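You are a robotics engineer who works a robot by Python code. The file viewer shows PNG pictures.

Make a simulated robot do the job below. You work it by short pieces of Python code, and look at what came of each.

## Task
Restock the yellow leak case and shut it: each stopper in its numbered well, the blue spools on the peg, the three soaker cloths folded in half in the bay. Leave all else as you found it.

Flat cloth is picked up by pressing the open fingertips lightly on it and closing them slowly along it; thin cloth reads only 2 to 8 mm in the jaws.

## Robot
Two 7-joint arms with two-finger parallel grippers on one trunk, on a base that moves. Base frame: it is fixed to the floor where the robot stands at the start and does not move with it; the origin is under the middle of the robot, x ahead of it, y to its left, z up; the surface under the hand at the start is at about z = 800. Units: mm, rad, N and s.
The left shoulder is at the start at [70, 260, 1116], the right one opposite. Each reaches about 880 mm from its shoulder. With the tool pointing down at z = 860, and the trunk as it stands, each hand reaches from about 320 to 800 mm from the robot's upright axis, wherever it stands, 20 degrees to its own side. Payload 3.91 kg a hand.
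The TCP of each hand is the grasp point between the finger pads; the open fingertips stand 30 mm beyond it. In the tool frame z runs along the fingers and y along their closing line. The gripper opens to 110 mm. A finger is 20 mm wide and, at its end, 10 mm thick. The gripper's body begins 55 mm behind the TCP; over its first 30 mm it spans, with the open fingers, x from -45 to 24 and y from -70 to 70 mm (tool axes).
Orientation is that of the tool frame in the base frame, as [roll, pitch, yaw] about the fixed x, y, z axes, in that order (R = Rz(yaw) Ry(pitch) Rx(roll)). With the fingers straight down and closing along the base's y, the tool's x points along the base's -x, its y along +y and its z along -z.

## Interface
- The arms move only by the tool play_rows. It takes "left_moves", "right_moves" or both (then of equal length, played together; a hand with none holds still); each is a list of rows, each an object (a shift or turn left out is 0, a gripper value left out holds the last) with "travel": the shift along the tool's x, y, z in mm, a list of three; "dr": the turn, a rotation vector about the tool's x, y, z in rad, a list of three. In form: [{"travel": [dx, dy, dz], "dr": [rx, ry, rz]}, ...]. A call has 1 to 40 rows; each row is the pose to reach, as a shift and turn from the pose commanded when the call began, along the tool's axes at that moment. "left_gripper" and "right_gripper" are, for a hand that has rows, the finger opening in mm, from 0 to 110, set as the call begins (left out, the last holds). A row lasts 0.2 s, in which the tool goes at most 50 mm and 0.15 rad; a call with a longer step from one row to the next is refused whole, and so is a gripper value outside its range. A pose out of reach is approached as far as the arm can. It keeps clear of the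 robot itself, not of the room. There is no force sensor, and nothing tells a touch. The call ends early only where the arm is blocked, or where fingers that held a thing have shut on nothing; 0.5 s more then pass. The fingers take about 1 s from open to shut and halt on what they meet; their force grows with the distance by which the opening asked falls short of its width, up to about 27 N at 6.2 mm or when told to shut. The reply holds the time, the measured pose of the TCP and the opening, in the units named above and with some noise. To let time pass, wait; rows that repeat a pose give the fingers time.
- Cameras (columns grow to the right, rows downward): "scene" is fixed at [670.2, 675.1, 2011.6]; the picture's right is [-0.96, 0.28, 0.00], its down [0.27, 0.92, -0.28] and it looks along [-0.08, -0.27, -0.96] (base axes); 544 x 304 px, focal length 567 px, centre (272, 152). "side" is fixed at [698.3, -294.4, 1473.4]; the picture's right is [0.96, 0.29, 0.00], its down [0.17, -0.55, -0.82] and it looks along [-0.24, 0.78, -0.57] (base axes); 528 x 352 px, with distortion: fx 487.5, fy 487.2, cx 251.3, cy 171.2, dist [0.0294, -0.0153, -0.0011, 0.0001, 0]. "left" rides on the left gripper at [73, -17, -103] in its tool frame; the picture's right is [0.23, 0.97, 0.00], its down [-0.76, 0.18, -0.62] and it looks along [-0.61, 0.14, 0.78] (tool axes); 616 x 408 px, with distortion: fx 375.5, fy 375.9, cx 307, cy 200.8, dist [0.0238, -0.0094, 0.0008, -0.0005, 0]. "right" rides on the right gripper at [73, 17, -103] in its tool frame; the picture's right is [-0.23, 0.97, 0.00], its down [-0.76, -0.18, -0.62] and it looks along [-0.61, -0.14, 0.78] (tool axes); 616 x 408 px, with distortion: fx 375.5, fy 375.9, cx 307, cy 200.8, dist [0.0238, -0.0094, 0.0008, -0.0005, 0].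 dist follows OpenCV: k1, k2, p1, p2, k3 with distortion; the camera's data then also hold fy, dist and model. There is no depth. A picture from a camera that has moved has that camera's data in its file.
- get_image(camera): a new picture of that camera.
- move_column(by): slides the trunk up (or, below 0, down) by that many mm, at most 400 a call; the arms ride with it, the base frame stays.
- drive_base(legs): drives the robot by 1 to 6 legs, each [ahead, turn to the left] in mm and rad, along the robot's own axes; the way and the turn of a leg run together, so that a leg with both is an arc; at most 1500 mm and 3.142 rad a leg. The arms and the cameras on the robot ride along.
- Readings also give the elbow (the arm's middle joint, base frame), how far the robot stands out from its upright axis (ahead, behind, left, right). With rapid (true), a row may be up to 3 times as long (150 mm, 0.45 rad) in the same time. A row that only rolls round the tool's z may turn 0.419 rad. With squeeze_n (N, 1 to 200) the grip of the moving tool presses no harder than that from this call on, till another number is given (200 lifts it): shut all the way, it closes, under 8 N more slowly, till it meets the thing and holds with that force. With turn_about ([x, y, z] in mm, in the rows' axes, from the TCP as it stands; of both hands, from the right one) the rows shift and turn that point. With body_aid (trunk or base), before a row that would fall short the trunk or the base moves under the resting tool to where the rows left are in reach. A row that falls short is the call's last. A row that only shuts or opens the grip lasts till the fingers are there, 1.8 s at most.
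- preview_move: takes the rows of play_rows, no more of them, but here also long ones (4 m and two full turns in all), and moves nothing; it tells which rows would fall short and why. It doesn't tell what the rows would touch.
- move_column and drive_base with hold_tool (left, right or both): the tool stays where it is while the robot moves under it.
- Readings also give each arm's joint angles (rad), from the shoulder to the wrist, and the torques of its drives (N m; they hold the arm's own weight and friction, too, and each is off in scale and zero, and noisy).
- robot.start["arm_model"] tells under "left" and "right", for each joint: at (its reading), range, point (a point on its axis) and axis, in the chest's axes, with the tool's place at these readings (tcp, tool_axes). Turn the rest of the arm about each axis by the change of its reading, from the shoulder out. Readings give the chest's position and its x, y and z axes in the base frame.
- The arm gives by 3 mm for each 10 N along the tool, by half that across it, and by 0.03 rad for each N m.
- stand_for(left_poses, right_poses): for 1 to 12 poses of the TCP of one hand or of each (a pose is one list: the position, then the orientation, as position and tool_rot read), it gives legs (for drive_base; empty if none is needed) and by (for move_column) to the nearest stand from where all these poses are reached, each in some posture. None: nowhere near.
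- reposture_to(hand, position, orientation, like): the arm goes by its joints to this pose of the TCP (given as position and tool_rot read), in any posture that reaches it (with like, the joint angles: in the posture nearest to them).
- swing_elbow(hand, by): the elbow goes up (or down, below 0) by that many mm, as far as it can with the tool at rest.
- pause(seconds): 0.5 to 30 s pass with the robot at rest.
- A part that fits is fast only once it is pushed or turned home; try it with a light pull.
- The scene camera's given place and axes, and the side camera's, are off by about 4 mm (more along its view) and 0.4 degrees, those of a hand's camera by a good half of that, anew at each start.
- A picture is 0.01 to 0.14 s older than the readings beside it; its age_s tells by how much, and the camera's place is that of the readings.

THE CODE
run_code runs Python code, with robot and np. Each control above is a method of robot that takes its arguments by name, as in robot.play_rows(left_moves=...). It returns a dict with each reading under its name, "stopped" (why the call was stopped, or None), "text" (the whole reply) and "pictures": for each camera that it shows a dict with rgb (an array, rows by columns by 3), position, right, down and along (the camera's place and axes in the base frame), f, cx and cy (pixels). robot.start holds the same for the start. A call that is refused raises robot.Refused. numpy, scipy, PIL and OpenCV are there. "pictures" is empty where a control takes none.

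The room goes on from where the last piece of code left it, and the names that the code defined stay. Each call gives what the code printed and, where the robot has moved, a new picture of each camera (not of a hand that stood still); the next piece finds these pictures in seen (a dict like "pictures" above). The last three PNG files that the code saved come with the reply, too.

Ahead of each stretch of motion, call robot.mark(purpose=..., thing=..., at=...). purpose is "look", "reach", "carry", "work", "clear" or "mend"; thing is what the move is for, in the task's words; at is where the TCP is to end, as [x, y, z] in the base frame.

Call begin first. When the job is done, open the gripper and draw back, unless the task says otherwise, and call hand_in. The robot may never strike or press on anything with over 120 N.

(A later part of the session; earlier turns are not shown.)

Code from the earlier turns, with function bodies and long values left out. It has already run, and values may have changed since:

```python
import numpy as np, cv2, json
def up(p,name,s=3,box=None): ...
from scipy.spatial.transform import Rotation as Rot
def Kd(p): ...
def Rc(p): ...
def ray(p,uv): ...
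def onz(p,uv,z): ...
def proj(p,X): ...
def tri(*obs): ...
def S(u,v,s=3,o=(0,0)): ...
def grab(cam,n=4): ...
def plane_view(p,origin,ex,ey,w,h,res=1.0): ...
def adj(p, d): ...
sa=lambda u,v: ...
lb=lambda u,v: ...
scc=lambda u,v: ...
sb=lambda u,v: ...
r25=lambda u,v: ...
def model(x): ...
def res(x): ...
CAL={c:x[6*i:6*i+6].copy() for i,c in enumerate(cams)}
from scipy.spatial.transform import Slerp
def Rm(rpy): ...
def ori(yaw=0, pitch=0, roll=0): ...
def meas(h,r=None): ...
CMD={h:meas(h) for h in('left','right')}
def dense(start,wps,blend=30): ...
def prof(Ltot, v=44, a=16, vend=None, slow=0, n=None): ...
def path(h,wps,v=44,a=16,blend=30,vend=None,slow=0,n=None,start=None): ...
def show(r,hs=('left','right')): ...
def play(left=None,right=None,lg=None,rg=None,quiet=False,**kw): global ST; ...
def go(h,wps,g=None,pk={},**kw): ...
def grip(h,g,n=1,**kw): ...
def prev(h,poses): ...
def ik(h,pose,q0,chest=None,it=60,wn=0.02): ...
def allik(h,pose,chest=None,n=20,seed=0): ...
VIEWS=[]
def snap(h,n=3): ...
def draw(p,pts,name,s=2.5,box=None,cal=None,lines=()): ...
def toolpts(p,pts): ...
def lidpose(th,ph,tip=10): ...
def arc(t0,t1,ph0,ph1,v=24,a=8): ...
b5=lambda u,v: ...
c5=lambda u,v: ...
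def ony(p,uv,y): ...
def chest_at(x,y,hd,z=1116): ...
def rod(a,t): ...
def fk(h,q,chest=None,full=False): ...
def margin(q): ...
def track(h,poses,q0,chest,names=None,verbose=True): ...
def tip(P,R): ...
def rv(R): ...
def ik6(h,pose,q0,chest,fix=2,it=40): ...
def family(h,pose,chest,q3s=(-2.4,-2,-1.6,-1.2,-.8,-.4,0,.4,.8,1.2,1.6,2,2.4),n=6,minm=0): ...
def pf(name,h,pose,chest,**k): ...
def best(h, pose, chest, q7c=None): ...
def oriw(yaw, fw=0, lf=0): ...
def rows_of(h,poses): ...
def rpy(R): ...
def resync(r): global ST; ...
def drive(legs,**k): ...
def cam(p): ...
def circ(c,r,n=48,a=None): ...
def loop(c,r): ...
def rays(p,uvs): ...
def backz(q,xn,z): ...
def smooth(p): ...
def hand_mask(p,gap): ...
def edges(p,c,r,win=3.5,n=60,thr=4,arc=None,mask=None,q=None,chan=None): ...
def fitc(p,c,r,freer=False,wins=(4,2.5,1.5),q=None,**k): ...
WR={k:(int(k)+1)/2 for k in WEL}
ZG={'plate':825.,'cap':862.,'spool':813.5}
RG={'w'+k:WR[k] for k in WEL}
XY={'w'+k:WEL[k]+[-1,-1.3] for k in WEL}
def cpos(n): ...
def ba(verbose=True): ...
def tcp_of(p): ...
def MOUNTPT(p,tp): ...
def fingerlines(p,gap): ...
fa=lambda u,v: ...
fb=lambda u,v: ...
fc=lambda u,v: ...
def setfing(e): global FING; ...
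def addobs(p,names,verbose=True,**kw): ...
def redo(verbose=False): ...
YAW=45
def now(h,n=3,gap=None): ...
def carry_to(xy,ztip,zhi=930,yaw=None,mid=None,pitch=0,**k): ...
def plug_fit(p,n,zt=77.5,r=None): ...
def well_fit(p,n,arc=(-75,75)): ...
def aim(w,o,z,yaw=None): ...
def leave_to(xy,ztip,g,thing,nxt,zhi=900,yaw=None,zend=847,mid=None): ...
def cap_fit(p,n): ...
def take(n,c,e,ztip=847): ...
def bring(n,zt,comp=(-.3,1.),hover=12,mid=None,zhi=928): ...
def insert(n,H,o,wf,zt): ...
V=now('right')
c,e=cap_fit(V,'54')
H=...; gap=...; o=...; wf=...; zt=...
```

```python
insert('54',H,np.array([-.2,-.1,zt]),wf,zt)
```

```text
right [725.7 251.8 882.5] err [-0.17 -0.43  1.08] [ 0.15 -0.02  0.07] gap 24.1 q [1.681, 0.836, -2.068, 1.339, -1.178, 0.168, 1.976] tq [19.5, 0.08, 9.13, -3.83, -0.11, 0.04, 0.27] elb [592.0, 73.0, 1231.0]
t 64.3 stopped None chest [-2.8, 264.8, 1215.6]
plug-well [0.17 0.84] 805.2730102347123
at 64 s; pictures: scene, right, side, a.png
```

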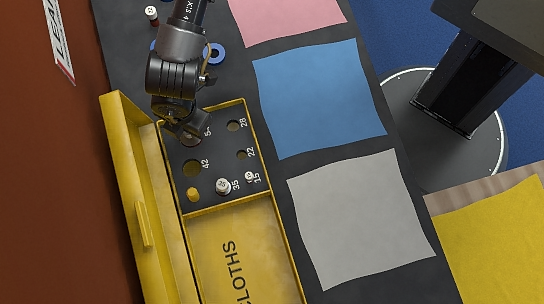

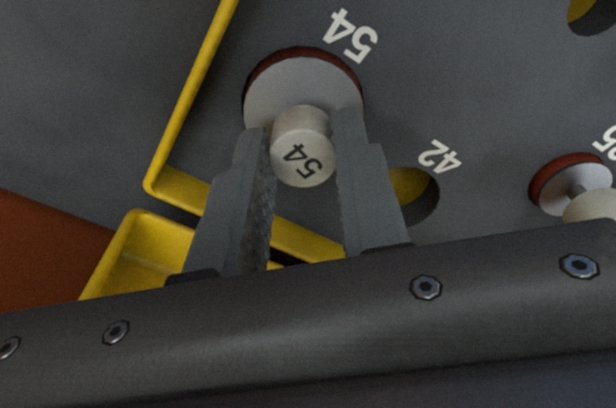

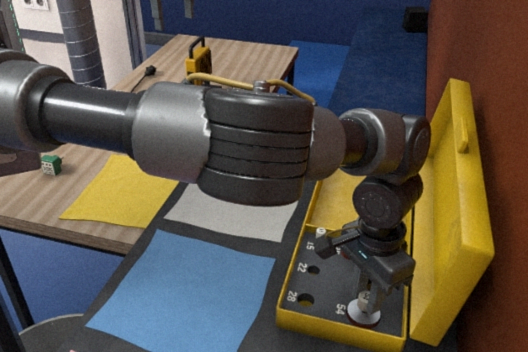

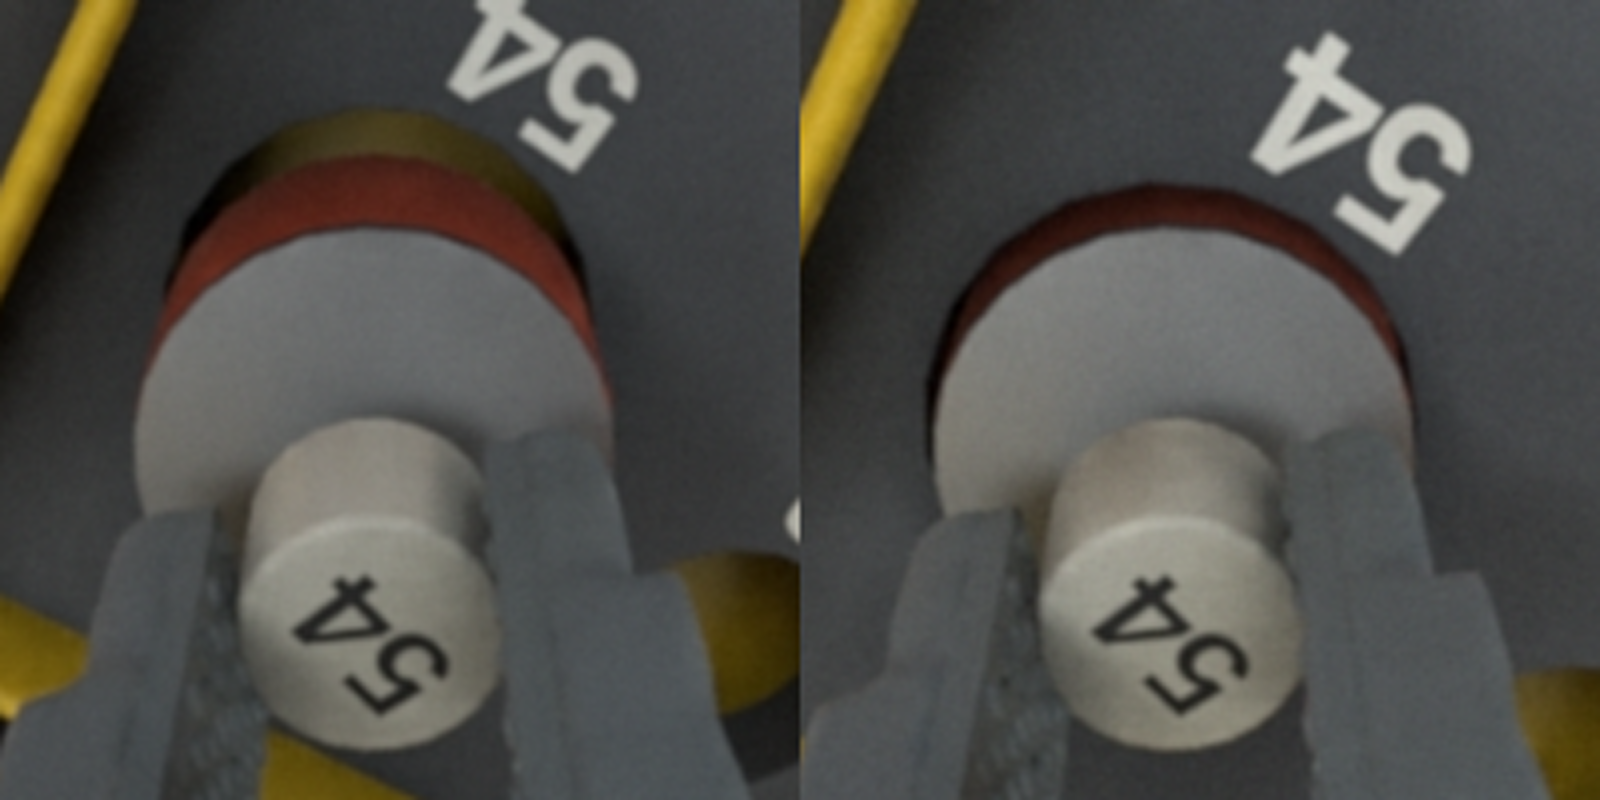

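```python
def roundtrip(xy,w,zl=847,yaw=None):
    R=ori(YAW if yaw is None else yaw);a=CMD['right'][0]
    ps=[tip((a[0],a[1],900),CMD['right'][1]),tip((*xy,900),R),tip((*xy,zl),R),tip((*xy,928),R),tip((*w,928),ori(YAW)),tip((*w,852),ori(YAW))]
    t=robot.preview_move(right_moves=rows_of('right',ps));print(t['text']);return 'every row' in t['text']
def fetch(n,prevn,mid=None):
    global V,c,e,gap,zt,H,o,wf,ocap
    r=leave_to(XY['s'+n],876,44,'stopper '+prevn,'stopper '+n)
    if r is None or r['stopped']: return
    V=now('right');c,e=cap_fit(V,n)
    if np.linalg.norm(c-XY['s'+n])>3: return
    gap,zt=take(n,c,np.array([.2,-.9,0])/.7)
    P,R=tcp_of(VIEWS[-1]);ocap=R.T@(np.r_[c,800]-P);print(gap,zt,'cap in tool',ocap)
    if 15<gap<27: H,o,wf=bring(n,zt,mid=mid)
for n in('28','42'): roundtrip(XY['s'+n],XY['w'+n])
if roundtrip(XY['s22'],XY['w22']): fetch('22','54')
```

```text
right hand would fall short: row 2, 4 (row 2: joint 3, 5 at its end (1 is at the shoulder); short by 17.0 mm and 0.0 rad; another posture of the arm reaches the last pose; with body_aid the robot looks for a place from which the rows are in reach)
right hand would fall short: row 2, 3, 4, 5 (row 2: joint 3, 5 at its end (1 is at the shoulder); short by 126.0 mm and 0.0 rad; another posture of the arm reaches the last pose; with body_aid the robot looks for a place from which the rows are in reach)
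every row is in reach
right [739.7 -55.5 906.2] err [ 0.19 -1.18  0.2 ] [0.23 0.23 0.13] gap 44.1 q [1.915, 1.384, -2.215, 1.22, -1.306, 0.166, 1.299] tq [9.52, -6.28, 9.6, -3.49, 0.2, 0.1, 0.34] elb [519.0, -120.0, 1228.0]
t 67.8 stopped None chest [-2.5, 264.9, 1213.8]
cap 22 [737.88 -54.11 861.6 ] d [-1.63  0.21] 40 0.34 track err [ 0.4  -1.04  0.26]
right [738.1 -54.6 877.1] err [ 0.18 -1.15  0.1 ] [0.06 0.23 0.13] gap 23.1 q [1.812, 1.37, -2.218, 1.218, -1.199, 0.187, 1.328] tq [10.04, -3.96, 9.02, -3.97, 0.19, 0.16, 0.31] elb [523.0, -116.0, 1221.0]
t 70.5 stopped None chest [-2.8, 264.7, 1215.4]
23.1 77.08198082014724 cap in tool [-0.13  0.15 77.08]
right [630.6 324.3 913.3] err [-0.23 -1.11  0.53] [-0.15 -0.15  0.13] gap 23.1 q [1.789, 0.735, -2.1, 1.698, -1.175, 0.11, 2.403] tq [19.45, -1.19, 10.01, -3.77, 0.26, 0.12, 0.35] elb [591.0, 108.0, 1266.0]
t 74.0 stopped None chest [-3.0, 265.0, 1216.9]
plug in tool [-1.84 -0.59 77.08] 40 0.14 free r 10.03 [-1.88 -0.59 77.08]
well 22 [631.27 324.38 823.69] d [-0.26  0.26] 40 0.1
plug-well [1.29 0.83] 836.3715462047224
at 74 s; pictures: scene, right, side, a.png
```

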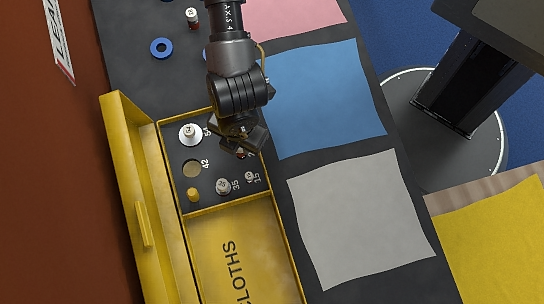

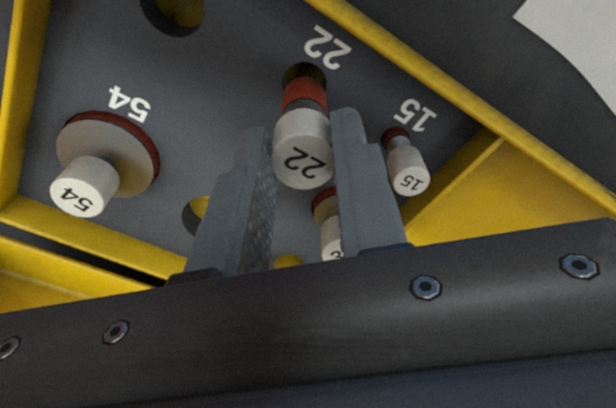

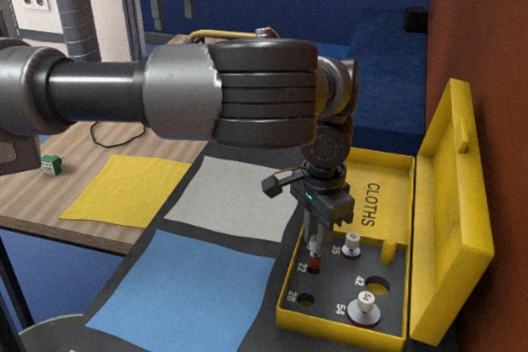

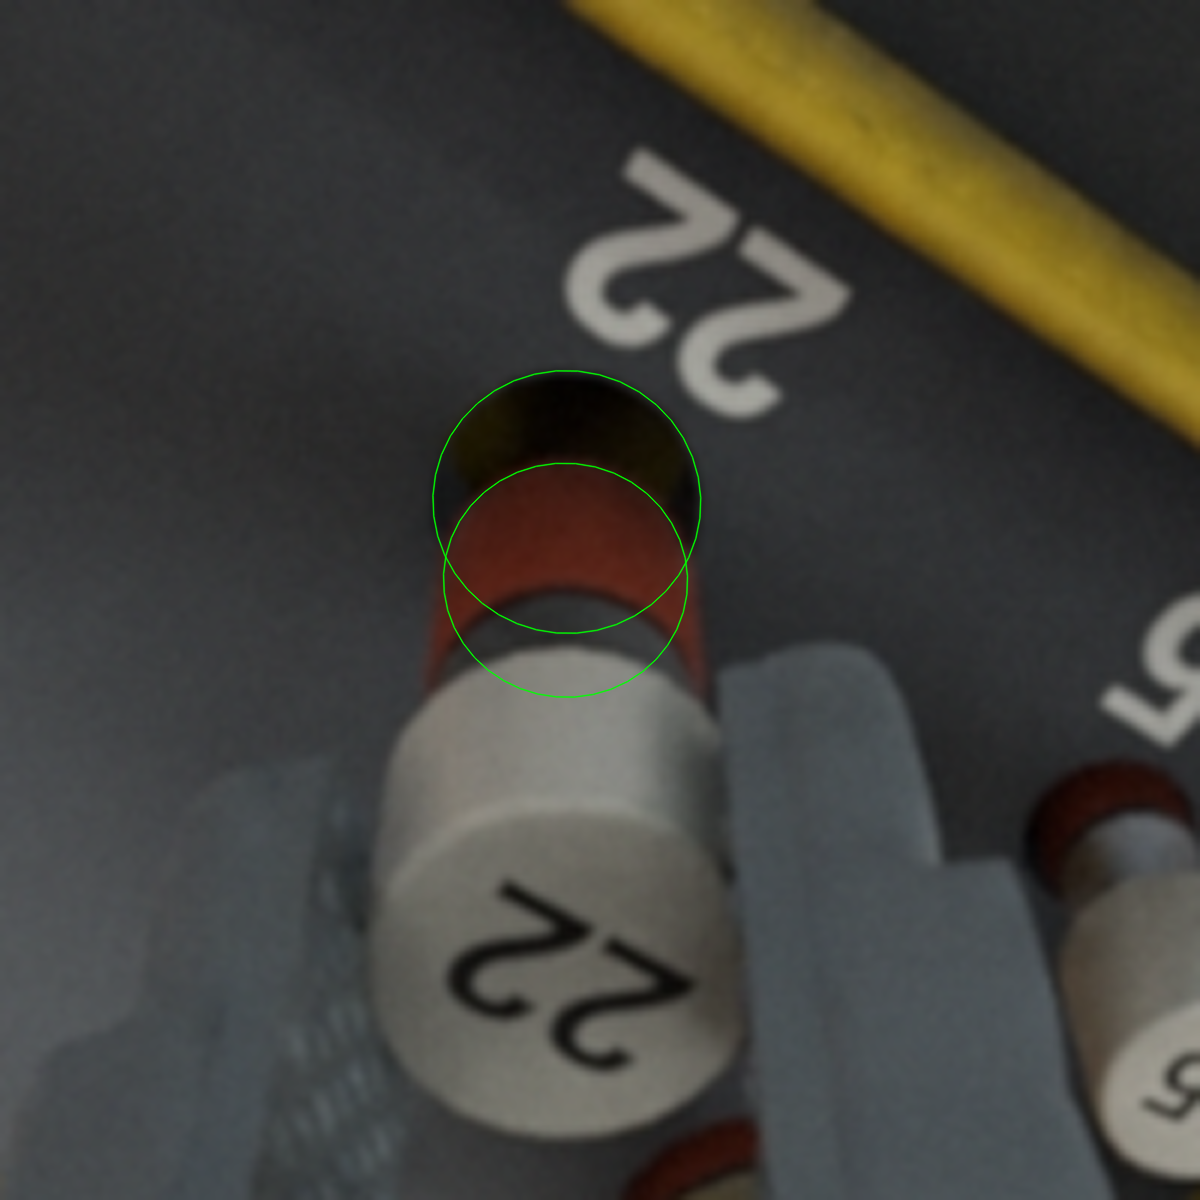

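```python
insert('22',H,np.array([-1.3,-.5,zt]),wf,zt)
for hd in(38.8,32,26):
  for z in(1216,1270):
    ch=chest_at(-3,265,hd,z);print(hd,z)
    for k,P,R in [('h28',(*XY['s28'],915),ori(45)),('p42',(*XY['s42'],847),ori(45)),('h42',(*XY['s42'],915),ori(45)),('sA',(*XY['spA'],803),ori(45)),('sC',(*XY['spC'],803),ori(45)),('sChi',(*XY['spC'],880),ori(45)),('w42',(*XY['w42'],852),ori(45)),('w42hi',(*XY['w42'],925),ori(45)),('peg',(751,383,828),ori(45)),('peg8',(751,383,828),ori(45,8))]:
        qs=family('right',tip(P,R),ch,q3s=(-2.5,-2.2),n=3,minm=-.3);qs=[q for q in qs if q[0]>1]
        print('   ',k,[ (np.round(q[[0,1,2,3,4]],2).tolist()) for q in qs][:2])
```

```text
right [630.2 324.  882. ] err [ 0.14 -0.8   0.92] [-0.06 -0.23  0.13] gap 23.1 q [1.719, 0.726, -2.101, 1.669, -1.133, 0.066, 2.388] tq [18.51, -1.03, 9.57, -2.64, 0.27, 0.4, 0.34] elb [593.0, 113.0, 1246.0]
t 75.4 stopped None chest [-2.8, 264.8, 1216.9]
plug-well [0.65 0.22] 805.0285653202694
38.8 1216
    h28 [[2.52, 1.6, -2.5, 1.73, -1.59], [2.2, 1.59, -2.2, 1.73, -1.57]]
    p42 [[2.23, 1.9, -2.2, 1.74, -1.6]]
    h42 []
    sA [[1.92, 1.31, -2.5, 1.85, -0.98], [1.71, 1.36, -2.2, 1.84, -1.08]]
    sC [[1.97, 1.53, -2.5, 1.27, -1.06], [1.69, 1.54, -2.2, 1.27, -1.08]]
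    sChi [[2.43, 1.63, -2.5, 1.27, -1.49], [2.08, 1.61, -2.2, 1.29, -1.45]]
    w42 [[1.79, 0.55, -2.5, 1.18, -0.85], [1.69, 0.61, -2.2, 1.11, -1.1]]
    w42hi [[1.94, 0.56, -2.5, 1.24, -0.96], [1.83, 0.62, -2.2, 1.16, -1.21]]
    peg [[1.67, 0.37, -2.5, 0.91, -0.84], [1.57, 0.39, -2.2, 0.77, -1.11]]
    peg8 [[1.73, 0.48, -2.5, 1.16, -0.69], [1.63, 0.54, -2.2, 1.09, -0.93]]
38.8 1270
    h28 [[2.28, 1.57, -2.5, 1.71, -1.35], [1.98, 1.57, -2.2, 1.71, -1.35]]
    p42 [[1.78, 1.78, -2.2, 1.71, -1.15]]
    h42 [[2.36, 1.93, -2.2, 1.73, -1.74]]
    sA [[1.72, 1.24, -2.5, 1.75, -0.78], [1.52, 1.29, -2.2, 1.74, -0.91]]
    sC [[1.66, 1.43, -2.5, 1.22, -0.76], [1.43, 1.45, -2.2, 1.2, -0.84]]
    sChi [[2.11, 1.57, -2.5, 1.28, -1.19], [1.81, 1.57, -2.2, 1.28, -1.19]]
    w42 [[1.67, 0.52, -2.5, 1.1, -0.78], [1.57, 0.58, -2.2, 1.02, -1.02]]
    w42hi [[1.83, 0.55, -2.5, 1.2, -0.88], [1.73, 0.61, -2.2, 1.13, -1.13]]
    peg [[1.53, 0.33, -2.5, 0.77, -0.79], [1.44, 0.33, -2.2, 0.59, -1.06]]
    peg8 [[1.61, 0.44, -2.5, 1.05, -0.62], [1.52, 0.5, -2.2, 0.98, -0.85]]
32 1216
    h28 [[2.26, 1.31, -2.5, 1.71, -1.29], [2.05, 1.35, -2.2, 1.69, -1.4]]
    p42 [[2.29, 1.64, -2.5, 1.74, -1.37], [1.95, 1.62, -2.2, 1.75, -1.33]]
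    h42 [[2.63, 1.69, -2.5, 1.77, -1.72], [2.26, 1.65, -2.2, 1.78, -1.64]]
    sA [[1.86, 1.07, -2.5, 1.78, -0.88], [1.68, 1.15, -2.2, 1.76, -1.05]]
    sC [[1.83, 1.3, -2.5, 1.26, -0.93], [1.65, 1.33, -2.2, 1.23, -1.05]]
    sChi [[2.12, 1.36, -2.5, 1.31, -1.22], [1.92, 1.39, -2.2, 1.28, -1.31]]
    w42 [[1.73, 0.33, -2.5, 0.98, -0.85], [1.63, 0.37, -2.2, 0.86, -1.12]]
    w42hi [[1.87, 0.35, -2.5, 1.05, -0.94], [1.77, 0.39, -2.2, 0.93, -1.22]]
    peg []
    peg8 [[1.67, 0.27, -2.5, 0.95, -0.69], [1.59, 0.31, -2.2, 0.85, -0.95]]
32 1270
    h28 [[2.08, 1.29, -2.5, 1.68, -1.13], [1.88, 1.34, -2.2, 1.66, -1.24]]
    p42 [[1.99, 1.55, -2.5, 1.69, -1.06], [1.7, 1.55, -2.2, 1.69, -1.08]]
    h42 [[2.37, 1.66, -2.5, 1.75, -1.45], [2.02, 1.63, -2.2, 1.76, -1.4]]
    sA [[1.69, 1.02, -2.5, 1.69, -0.75], [1.53, 1.1, -2.2, 1.67, -0.91]]
    sC [[1.62, 1.22, -2.5, 1.18, -0.73], [1.46, 1.26, -2.2, 1.14, -0.87]]
    sChi [[1.92, 1.32, -2.5, 1.28, -1.02], [1.73, 1.36, -2.2, 1.25, -1.13]]
    w42 [[1.61, 0.31, -2.5, 0.88, -0.8], [1.52, 0.33, -2.2, 0.74, -1.06]]
    w42hi [[1.77, 0.34, -2.5, 1.01, -0.87], [1.67, 0.38, -2.2, 0.89, -1.15]]
    peg []
    peg8 [[1.54, 0.23, -2.5, 0.82, -0.65], [1.46, 0.26, -2.2, 0.7, -0.89]]
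26 1216
    h28 [[2.14, 1.09, -2.5, 1.66, -1.14], [1.97, 1.16, -2.2, 1.63, -1.3]]
    p42 [[2.09, 1.37, -2.5, 1.73, -1.14], [1.86, 1.41, -2.2, 1.71, -1.23]]
    h42 [[2.34, 1.41, -2.5, 1.77, -1.38], [2.1, 1.44, -2.2, 1.76, -1.46]]
    sA [[1.82, 0.88, -2.5, 1.71, -0.83], [1.67, 0.97, -2.2, 1.68, -1.02]]
    sC [[1.76, 1.1, -2.5, 1.2, -0.87], [1.62, 1.15, -2.2, 1.16, -1.03]]
    sChi [[2.0, 1.15, -2.5, 1.27, -1.1], [1.84, 1.2, -2.2, 1.23, -1.25]]
    w42 [[1.64, 0.13, -2.5, 0.7, -0.92]]
    w42hi [[1.79, 0.15, -2.5, 0.8, -0.99]]
    peg []
    peg8 [[1.59, 0.07, -2.5, 0.67, -0.74]]
26 1270
    h28 [[1.99, 1.08, -2.5, 1.62, -1.01], [1.83, 1.14, -2.2, 1.6, -1.18]]
    p42 [[1.88, 1.32, -2.5, 1.66, -0.94], [1.67, 1.36, -2.2, 1.65, -1.04]]
    h42 [[2.14, 1.39, -2.5, 1.74, -1.19], [1.91, 1.42, -2.2, 1.73, -1.28]]
    sA [[1.68, 0.84, -2.5, 1.61, -0.72], [1.54, 0.92, -2.2, 1.58, -0.91]]
    sC [[1.59, 1.04, -2.5, 1.11, -0.71], [1.46, 1.09, -2.2, 1.06, -0.89]]
    sChi [[1.84, 1.12, -2.5, 1.23, -0.94], [1.69, 1.17, -2.2, 1.19, -1.1]]
    w42 [[1.48, 0.07, -2.5, 0.47, -0.93]]
    w42hi [[1.68, 0.14, -2.5, 0.74, -0.93]]
    peg []
    peg8 []
at 75 s; pictures: scene, right, side, a.png
```

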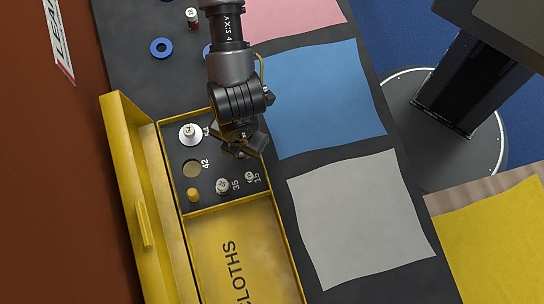

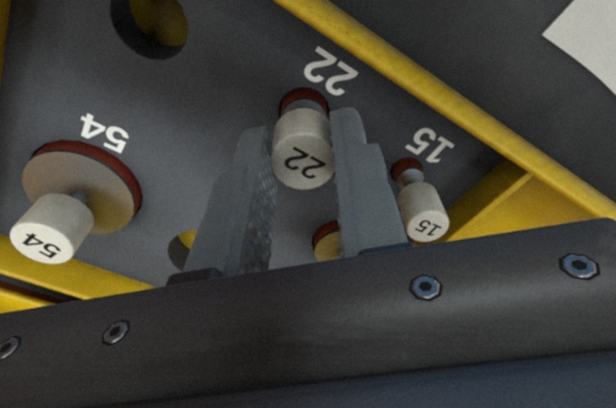

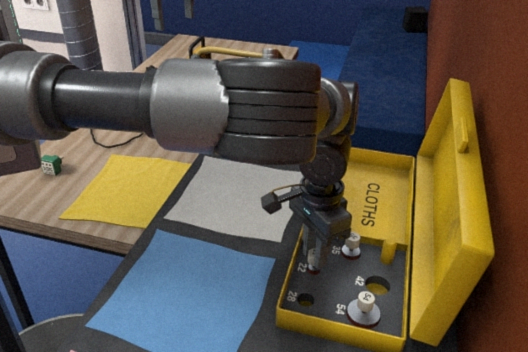

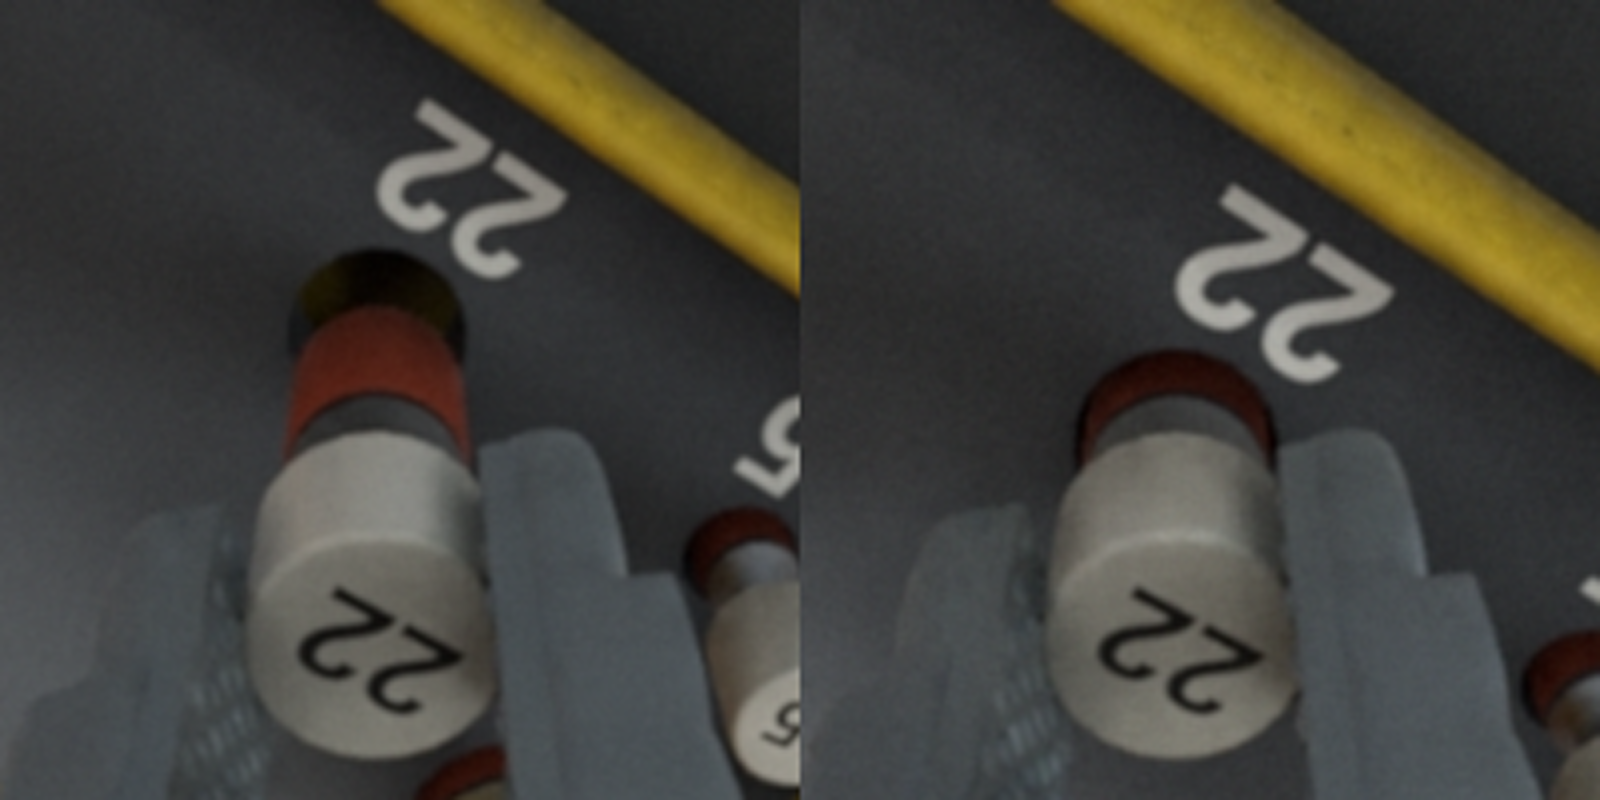

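```python
for hd,z in((28,1216),(29,1245)):
    ch=chest_at(-3,265,hd,z);print(hd,z)
    for k,P,R in [('h28',(*XY['s28'],900),ori(45)),('h42',(*XY['s42'],885),ori(45)),('mid',(660,100,928),ori(45)),('sC',(*XY['spC'],803),ori(45,12)),('sChi',(*XY['spC'],850),ori(45,12)),('sAhi',(*XY['spA'],870),ori(45,12)),('w42',(*XY['w42'],852),ori(45)),('w42hi',(*XY['w42'],925),ori(45)),('peg12',(751,383,828),ori(45,12)),('peg12hi',(751,383,890),ori(45,12))]:
        qs=family('right',tip(P,R),ch,q3s=(-2.5,-2.2),n=4,minm=-.3);qs=[q for q in qs if q[0]>1]
        print('   ',k,[ (np.round(q[[0,1,2,3,4,6]],2).tolist()) for q in qs][:2])
```

```text
28 1216
    h28 [[2.13, 1.16, -2.5, 1.67, -1.15, 1.72], [1.95, 1.22, -2.2, 1.65, -1.3, 1.68]]
    h42 [[2.29, 1.48, -2.5, 1.77, -1.36, 1.53], [2.03, 1.5, -2.2, 1.76, -1.4, 1.52]]
    mid [[2.11, 0.86, -2.5, 1.71, -1.03, 2.04], [1.96, 0.94, -2.2, 1.68, -1.24, 1.97]]
    sC [[1.85, 1.33, -2.5, 1.34, -0.73, 1.37], [1.65, 1.37, -2.2, 1.32, -0.83, 1.3]]
    sChi [[2.04, 1.38, -2.5, 1.39, -0.92, 1.32], [1.83, 1.42, -2.2, 1.37, -1.01, 1.27]]
    sAhi [[2.06, 1.16, -2.5, 1.95, -0.87, 1.97], [1.87, 1.23, -2.2, 1.94, -1.02, 1.93]]
    w42 [[1.68, 0.2, -2.5, 0.82, -0.88, 2.08], [1.58, 0.2, -2.2, 0.61, -1.18, 1.78]]
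    w42hi [[1.82, 0.22, -2.5, 0.9, -0.96, 2.07], [1.72, 0.23, -2.2, 0.71, -1.27, 1.79]]
    peg12 [[1.66, 0.2, -2.5, 0.94, -0.62, 2.29], [1.58, 0.24, -2.2, 0.84, -0.88, 2.05]]
    peg12hi [[1.79, 0.22, -2.5, 1.03, -0.67, 2.31], [1.7, 0.27, -2.2, 0.94, -0.94, 2.08]]
29 1245
    h28 [[2.06, 1.19, -2.5, 1.66, -1.09, 1.72], [1.88, 1.24, -2.2, 1.64, -1.23, 1.67]]
    h42 [[2.21, 1.51, -2.5, 1.75, -1.28, 1.51], [1.94, 1.52, -2.2, 1.74, -1.31, 1.5]]
    mid [[2.05, 0.89, -2.5, 1.71, -1.0, 2.04], [1.9, 0.97, -2.2, 1.68, -1.2, 1.97]]
    sC [[1.74, 1.33, -2.5, 1.31, -0.62, 1.39], [1.55, 1.36, -2.2, 1.29, -0.73, 1.31]]
    sChi [[1.94, 1.39, -2.5, 1.37, -0.82, 1.33], [1.73, 1.42, -2.2, 1.35, -0.91, 1.27]]
    sAhi [[1.98, 1.18, -2.5, 1.92, -0.81, 1.94], [1.79, 1.24, -2.2, 1.91, -0.95, 1.9]]
    w42 [[1.63, 0.22, -2.5, 0.81, -0.85, 2.09], [1.53, 0.22, -2.2, 0.61, -1.14, 1.8]]
    w42hi [[1.78, 0.25, -2.5, 0.92, -0.92, 2.1], [1.69, 0.27, -2.2, 0.76, -1.21, 1.84]]
    peg12 [[1.61, 0.21, -2.5, 0.91, -0.6, 2.28], [1.53, 0.26, -2.2, 0.82, -0.84, 2.04]]
    peg12hi [[1.74, 0.24, -2.5, 1.03, -0.65, 2.31], [1.66, 0.3, -2.2, 0.95, -0.91, 2.08]]
at 75 s; pictures: none, as the robot has not moved
```

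```python
robot.mark(purpose='clear',thing='stopper 22',at=[float(v) for v in CMD['right'][0]+[0,0,40]])
grip('right',44,quiet=True)
p,R=CMD['right'];go('right',[(p+[0,0,40],R)],pk=dict(quiet=True))
robot.mark(purpose='reach',thing='stopper 28',at=[*map(float,XY['s28']),877.])
r=drive([[0,np.radians(-10.3)]])
RG['cap']=12.2
pth=path('right',[tip((*XY['s28'],890),ori(45)),tip((*XY['s28'],876),ori(45))],blend=12)
t=prev('right',pth)
if 'every row' in t['text']:
    play(right=pth);V=now('right');c,e=cap_fit(V,'28');up(V,'a.png',2)
```

```text
[-3.0, 263.0, 0.499] None 78.9 [-3.2, 265.5, 1216.9]
every row is in reach
right [652.5 -23.5 905.4] err [ 0.91  0.19 -0.6 ] [-0.02  0.15 -0.1 ] gap 44.1 q [1.909, 1.227, -2.225, 1.637, -1.232, 0.093, 1.676] tq [12.89, -5.44, 10.1, -3.51, 0.22, 0.23, 0.32] elb [480.0, -165.0, 1247.0]
t 81.6 stopped None chest [-2.8, 264.7, 1214.7]
cap 28 [650.68 -23.43 861.6 ] d [-0.9   0.26] 40 0.08 track err [ 1.06  0.31 -0.64]
at 82 s; pictures: scene, right, left, side, a.png
```

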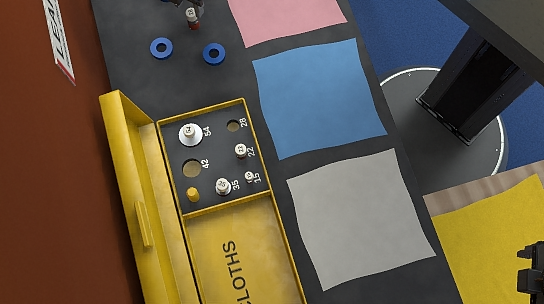

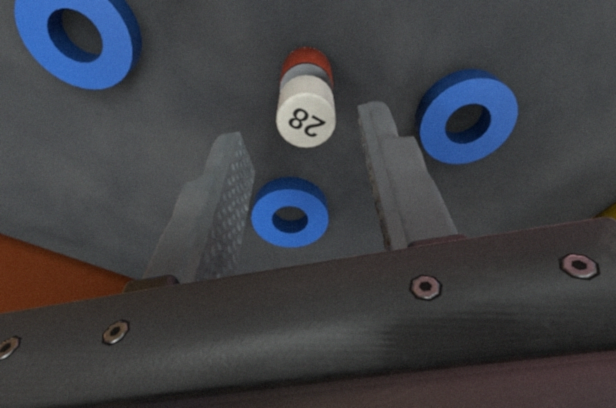

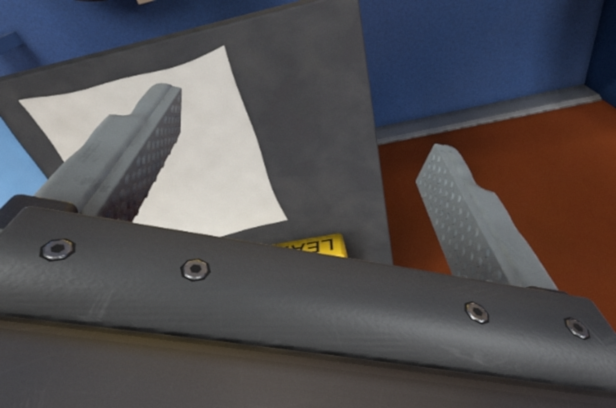

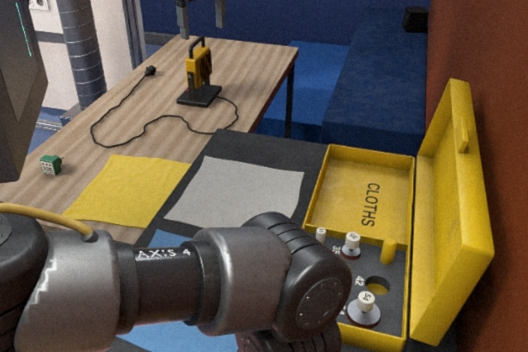

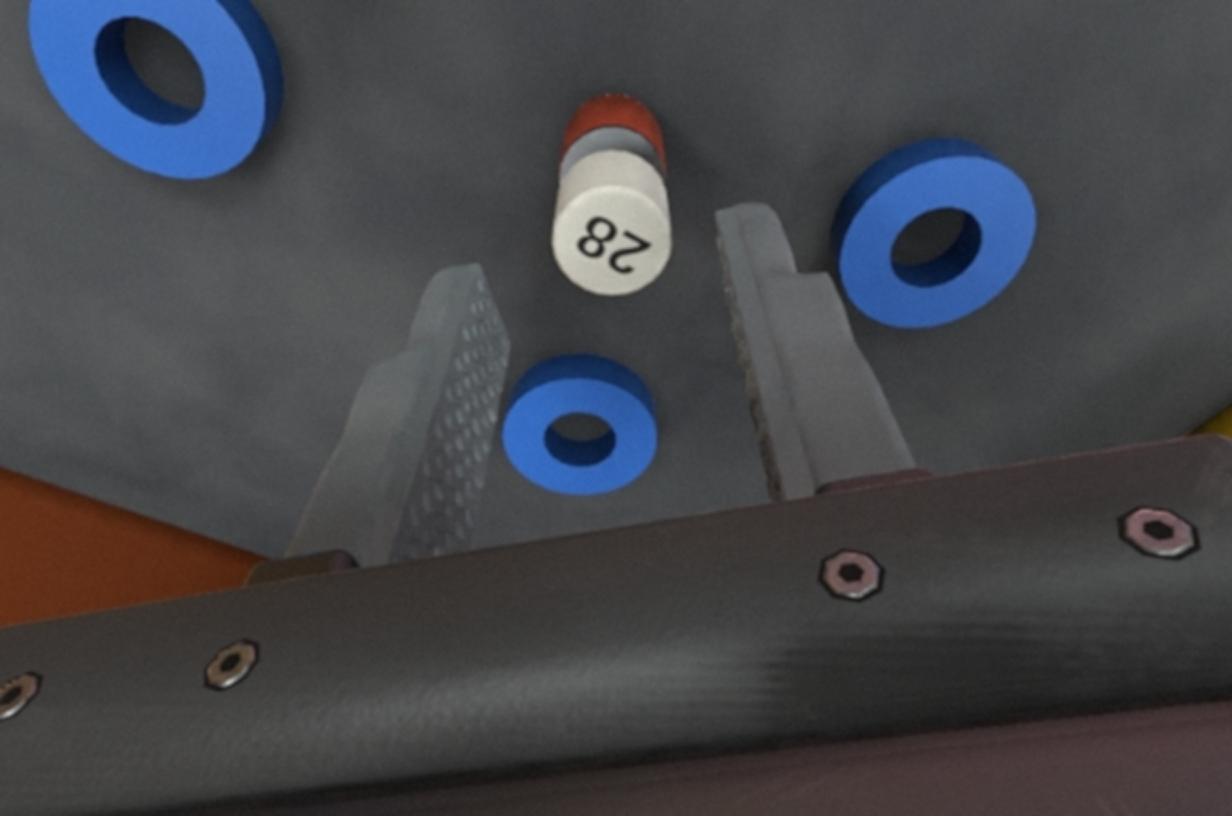

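```python
VSP=V
CMD['right']=(CMD['right'][0]+[.7,1.1,-.9],CMD['right'][1])
def carry_to(xy,ztip,zhi=930,yaw=None,mid=None,pitch=0,z0=None,**k):
    p,R=CMD['right'];R2=ori(YAW if yaw is None else yaw,pitch);a=p+30*R[:,2]
    Rm_=Slerp([0,1],Rot.from_matrix([R,R2]))
    wps=[tip((a[0],a[1],z0 or zhi),R)]+([tip((*mid,zhi),Rm_(.5).as_matrix())] if mid is not None else [])+[tip((*xy,zhi),R2),tip((*xy,ztip),R2)]
    pth=path('right',wps,blend=k.pop('blend',28),**k)
    t=robot.preview_move(right_moves=rows_of('right',pth))
    if 'every row' not in t['text']: print(t['text']);return None
    return pth
def bring(n,zt,comp=(-.3,1.),hover=12,mid=None,zhi=928,z0=None):
    w=XY['w'+n]+[-.4,.3]+np.array(comp)-[.5,.3]
    robot.mark(purpose='carry',thing='stopper '+n,at=[float(w[0]),float(w[1]),804+zt])
    pth=carry_to(w,ZG['plate']+hover+zt-30,zhi=zhi,mid=mid,vend=12,slow=8,z0=z0)
    if pth is None: return None,None,None
    play(right=pth)
    H=now('right');o=plug_fit(H,n,zt);wf=well_fit(H,n);P,R=tcp_of(H);print('plug-well',(P+R@o)[:2]-wf,(P+R@o)[2])
    draw(H,[],'a.png',5,(210,0,410,200),cal=CAL['right'],lines=[loop((*wf,ZG['plate']),WR[n]),loop(P+R@o,(int(n)-2)/2)])
    return H,o,wf
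gap,zt=take('28',c,np.array([.2,-.9,0])/.7)
P,R=tcp_of(VIEWS[-1]);ocap=R.T@(np.r_[c,800]-P);print(gap,zt,'cap in tool',ocap)
if 20<gap<27: H,o,wf=bring('28',zt,z0=890,mid=(637,170),zhi=918)
```

```text
right [650.7 -23.3 877.8] err [-0.02 -0.54  0.8 ] [-0.02  0.15 -0.1 ] gap 23.7 q [1.831, 1.218, -2.225, 1.621, -1.159, 0.07, 1.676] tq [13.84, -4.16, 9.55, -3.47, 0.09, 0.12, 0.32] elb [484.0, -161.0, 1236.0]
t 84.6 stopped None chest [-2.7, 264.7, 1214.7]
23.7 77.89234203146282 cap in tool [-0.09 -0.22 77.89]
right [630.  254.7 914.6] err [-0.35 -0.33  1.02] [-0.1   0.06 -0.1 ] gap 23.7 q [1.761, 0.634, -2.061, 1.628, -1.187, 0.131, 2.271] tq [22.12, 0.15, 10.1, -3.58, 0.09, 0.22, 0.31] elb [559.0, 45.0, 1264.0]
t 87.5 stopped None chest [-2.9, 264.9, 1217.7]
plug in tool [-0.87 -0.37 77.89] 40 0.22 free r 13.2 [-1.12 -0.42 77.89]
well 28 [631.03 254.33 823.69] d [-0.52  0.29] 39 0.26
plug-well [-0.22  0.72] 836.756775932648
at 87 s; pictures: scene, right, side, a.png
```

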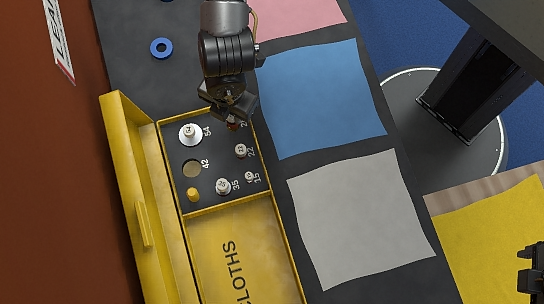

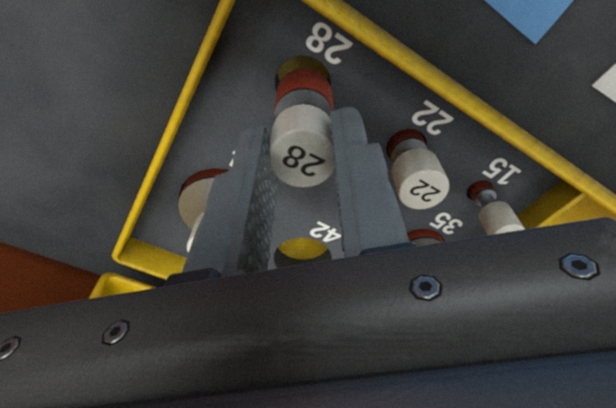

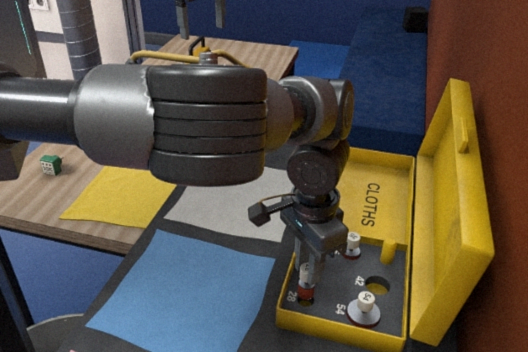

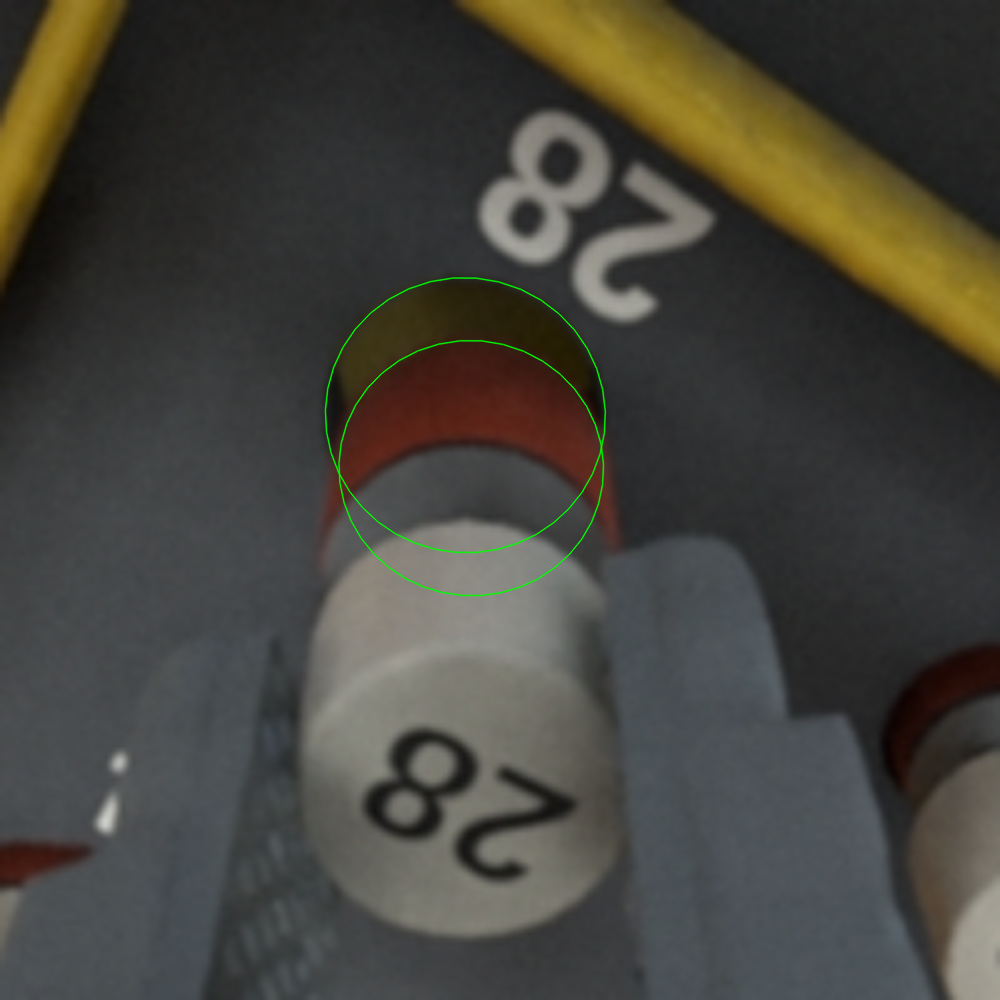

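```python
insert('28',H,np.array([-.5,-.3,zt]),wf,zt)
R=ori(45);a=CMD['right'][0];xy=XY['s42'];w=XY['w42']
ps=[tip((a[0],a[1],890),R),tip((*xy,882),R),tip((*xy,847),R),tip((*xy,875),R),tip((680,170,930),R),tip((*w,930),R),tip((*w,852),R)]
prev('right',ps);
```

```text
right [630.9 253.9 882.6] err [ 0.22 -0.56  0.71] [-0.1   0.06 -0.1 ] gap 23.7 q [1.693, 0.625, -2.066, 1.592, -1.147, 0.093, 2.248] tq [21.29, -0.13, 9.91, -3.45, 0.19, 0.18, 0.27] elb [561.0, 49.0, 1243.0]
t 89.1 stopped None chest [-2.8, 264.8, 1217.7]
plug-well [ 0.5  -0.18] 804.7701355124055
every row is in reach
at 89 s; pictures: scene, right, side, a.png
```

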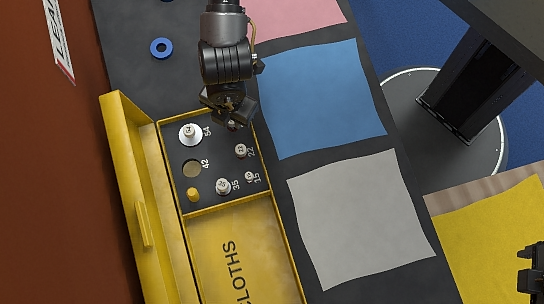

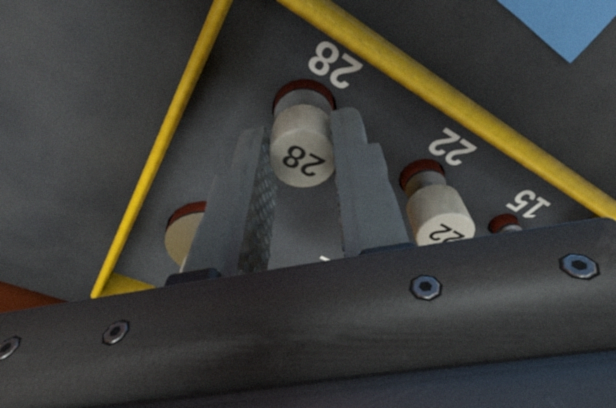

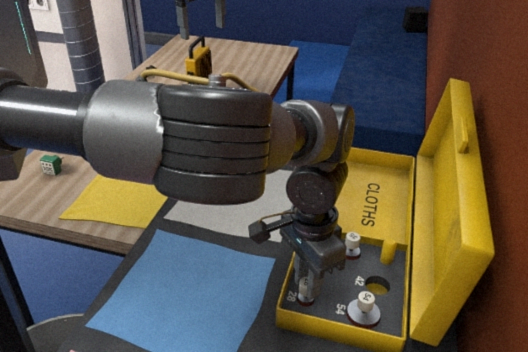

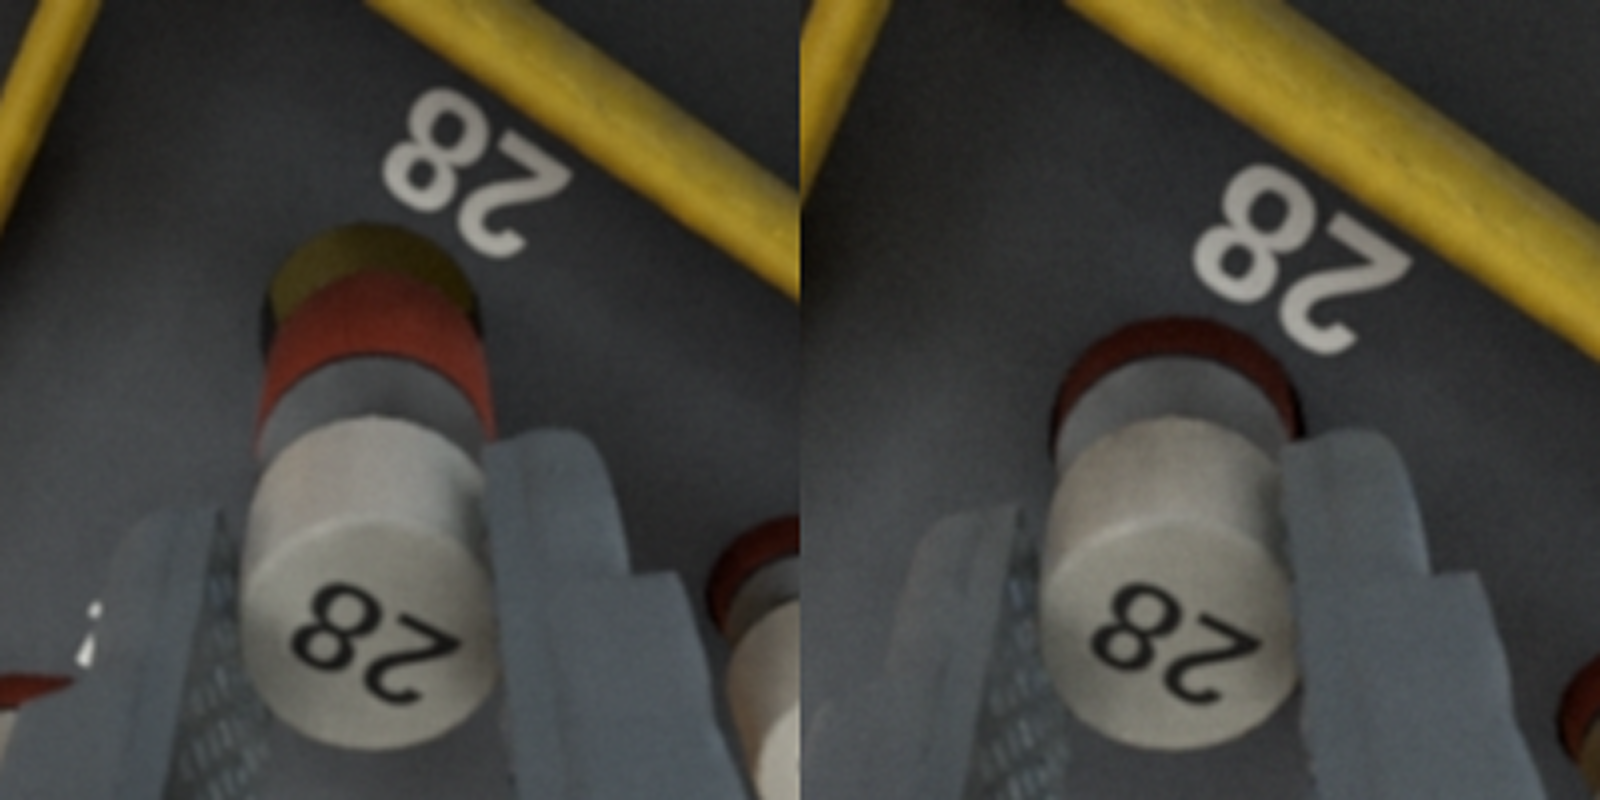

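```python
robot.mark(purpose='clear',thing='stopper 28',at=[float(v) for v in CMD['right'][0]+[0,0,40]])
grip('right',44,quiet=True)
robot.mark(purpose='reach',thing='stopper 42',at=[*map(float,XY['s42']),877.])
pth=carry_to(XY['s42'],876,zhi=882,z0=892,blend=20)
play(right=pth);V=now('right');V42=V;c,e=cap_fit(V,'42')
if np.linalg.norm(c-XY['s42'])<3:
    gap,zt=take('42',c,np.array([.1,-.6,0])/.7)
    P,R=tcp_of(VIEWS[-1]);ocap=R.T@(np.r_[c,800]-P);print(gap,zt,'cap in tool',ocap)
    if 20<gap<27: H,o,wf=bring('42',zt,z0=878,mid=(680,170),zhi=932)
up(V42,'b.png',2)
```

```text
right [ 594.8 -109.   906.3] err [-0.31 -0.92  0.3 ] [ 0.06  0.23 -0.1 ] gap 43.7 q [2.002, 1.52, -2.192, 1.752, -1.381, -0.01, 1.51] tq [7.87, -7.31, 10.41, -2.33, 0.1, 0.12, 0.35] elb [405.0, -238.0, 1219.0]
t 92.4 stopped None chest [-2.5, 264.8, 1216.9]
cap 42 [ 594.2  -107.59  861.6 ] d [-0.91  0.49] 40 0.1 track err [-0.18 -0.75  0.39]
right [ 594.3 -107.8  877.7] err [-0.03 -0.57  0.7 ] [-0.06  0.19 -0.1 ] gap 24.0 q [1.916, 1.497, -2.227, 1.735, -1.264, -0.023, 1.511] tq [7.54, -6.25, 10.17, -2.57, 0.21, 0.06, 0.31] elb [411.0, -233.0, 1217.0]
t 94.7 stopped None chest [-2.9, 264.7, 1216.9]
24.0 77.70639982661157 cap in tool [-0.1  -0.09 77.71]
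right [741.5 322.7 914.3] err [-0.88 -0.1   0.91] [-0.1   0.06 -0.1 ] gap 24.0 q [1.66, 0.251, -2.206, 0.742, -1.196, 0.503, 1.845] tq [27.55, 0.97, 6.8, -5.84, 0.09, 0.23, 0.3] elb [544.0, 187.0, 1233.0]
t 98.3 stopped None chest [-2.8, 264.9, 1217.8]
plug in tool [-1.1  -0.32 77.7 ] 40 0.2 free r 20.24 [-1.39 -0.41 77.7 ]
well 42 [743.1  322.45 823.69] d [-0.48  0.65] 39 0.18
plug-well [-0.49  0.82] 836.6195071773276
at 98 s; pictures: scene, right, side, a.png, b.png
```

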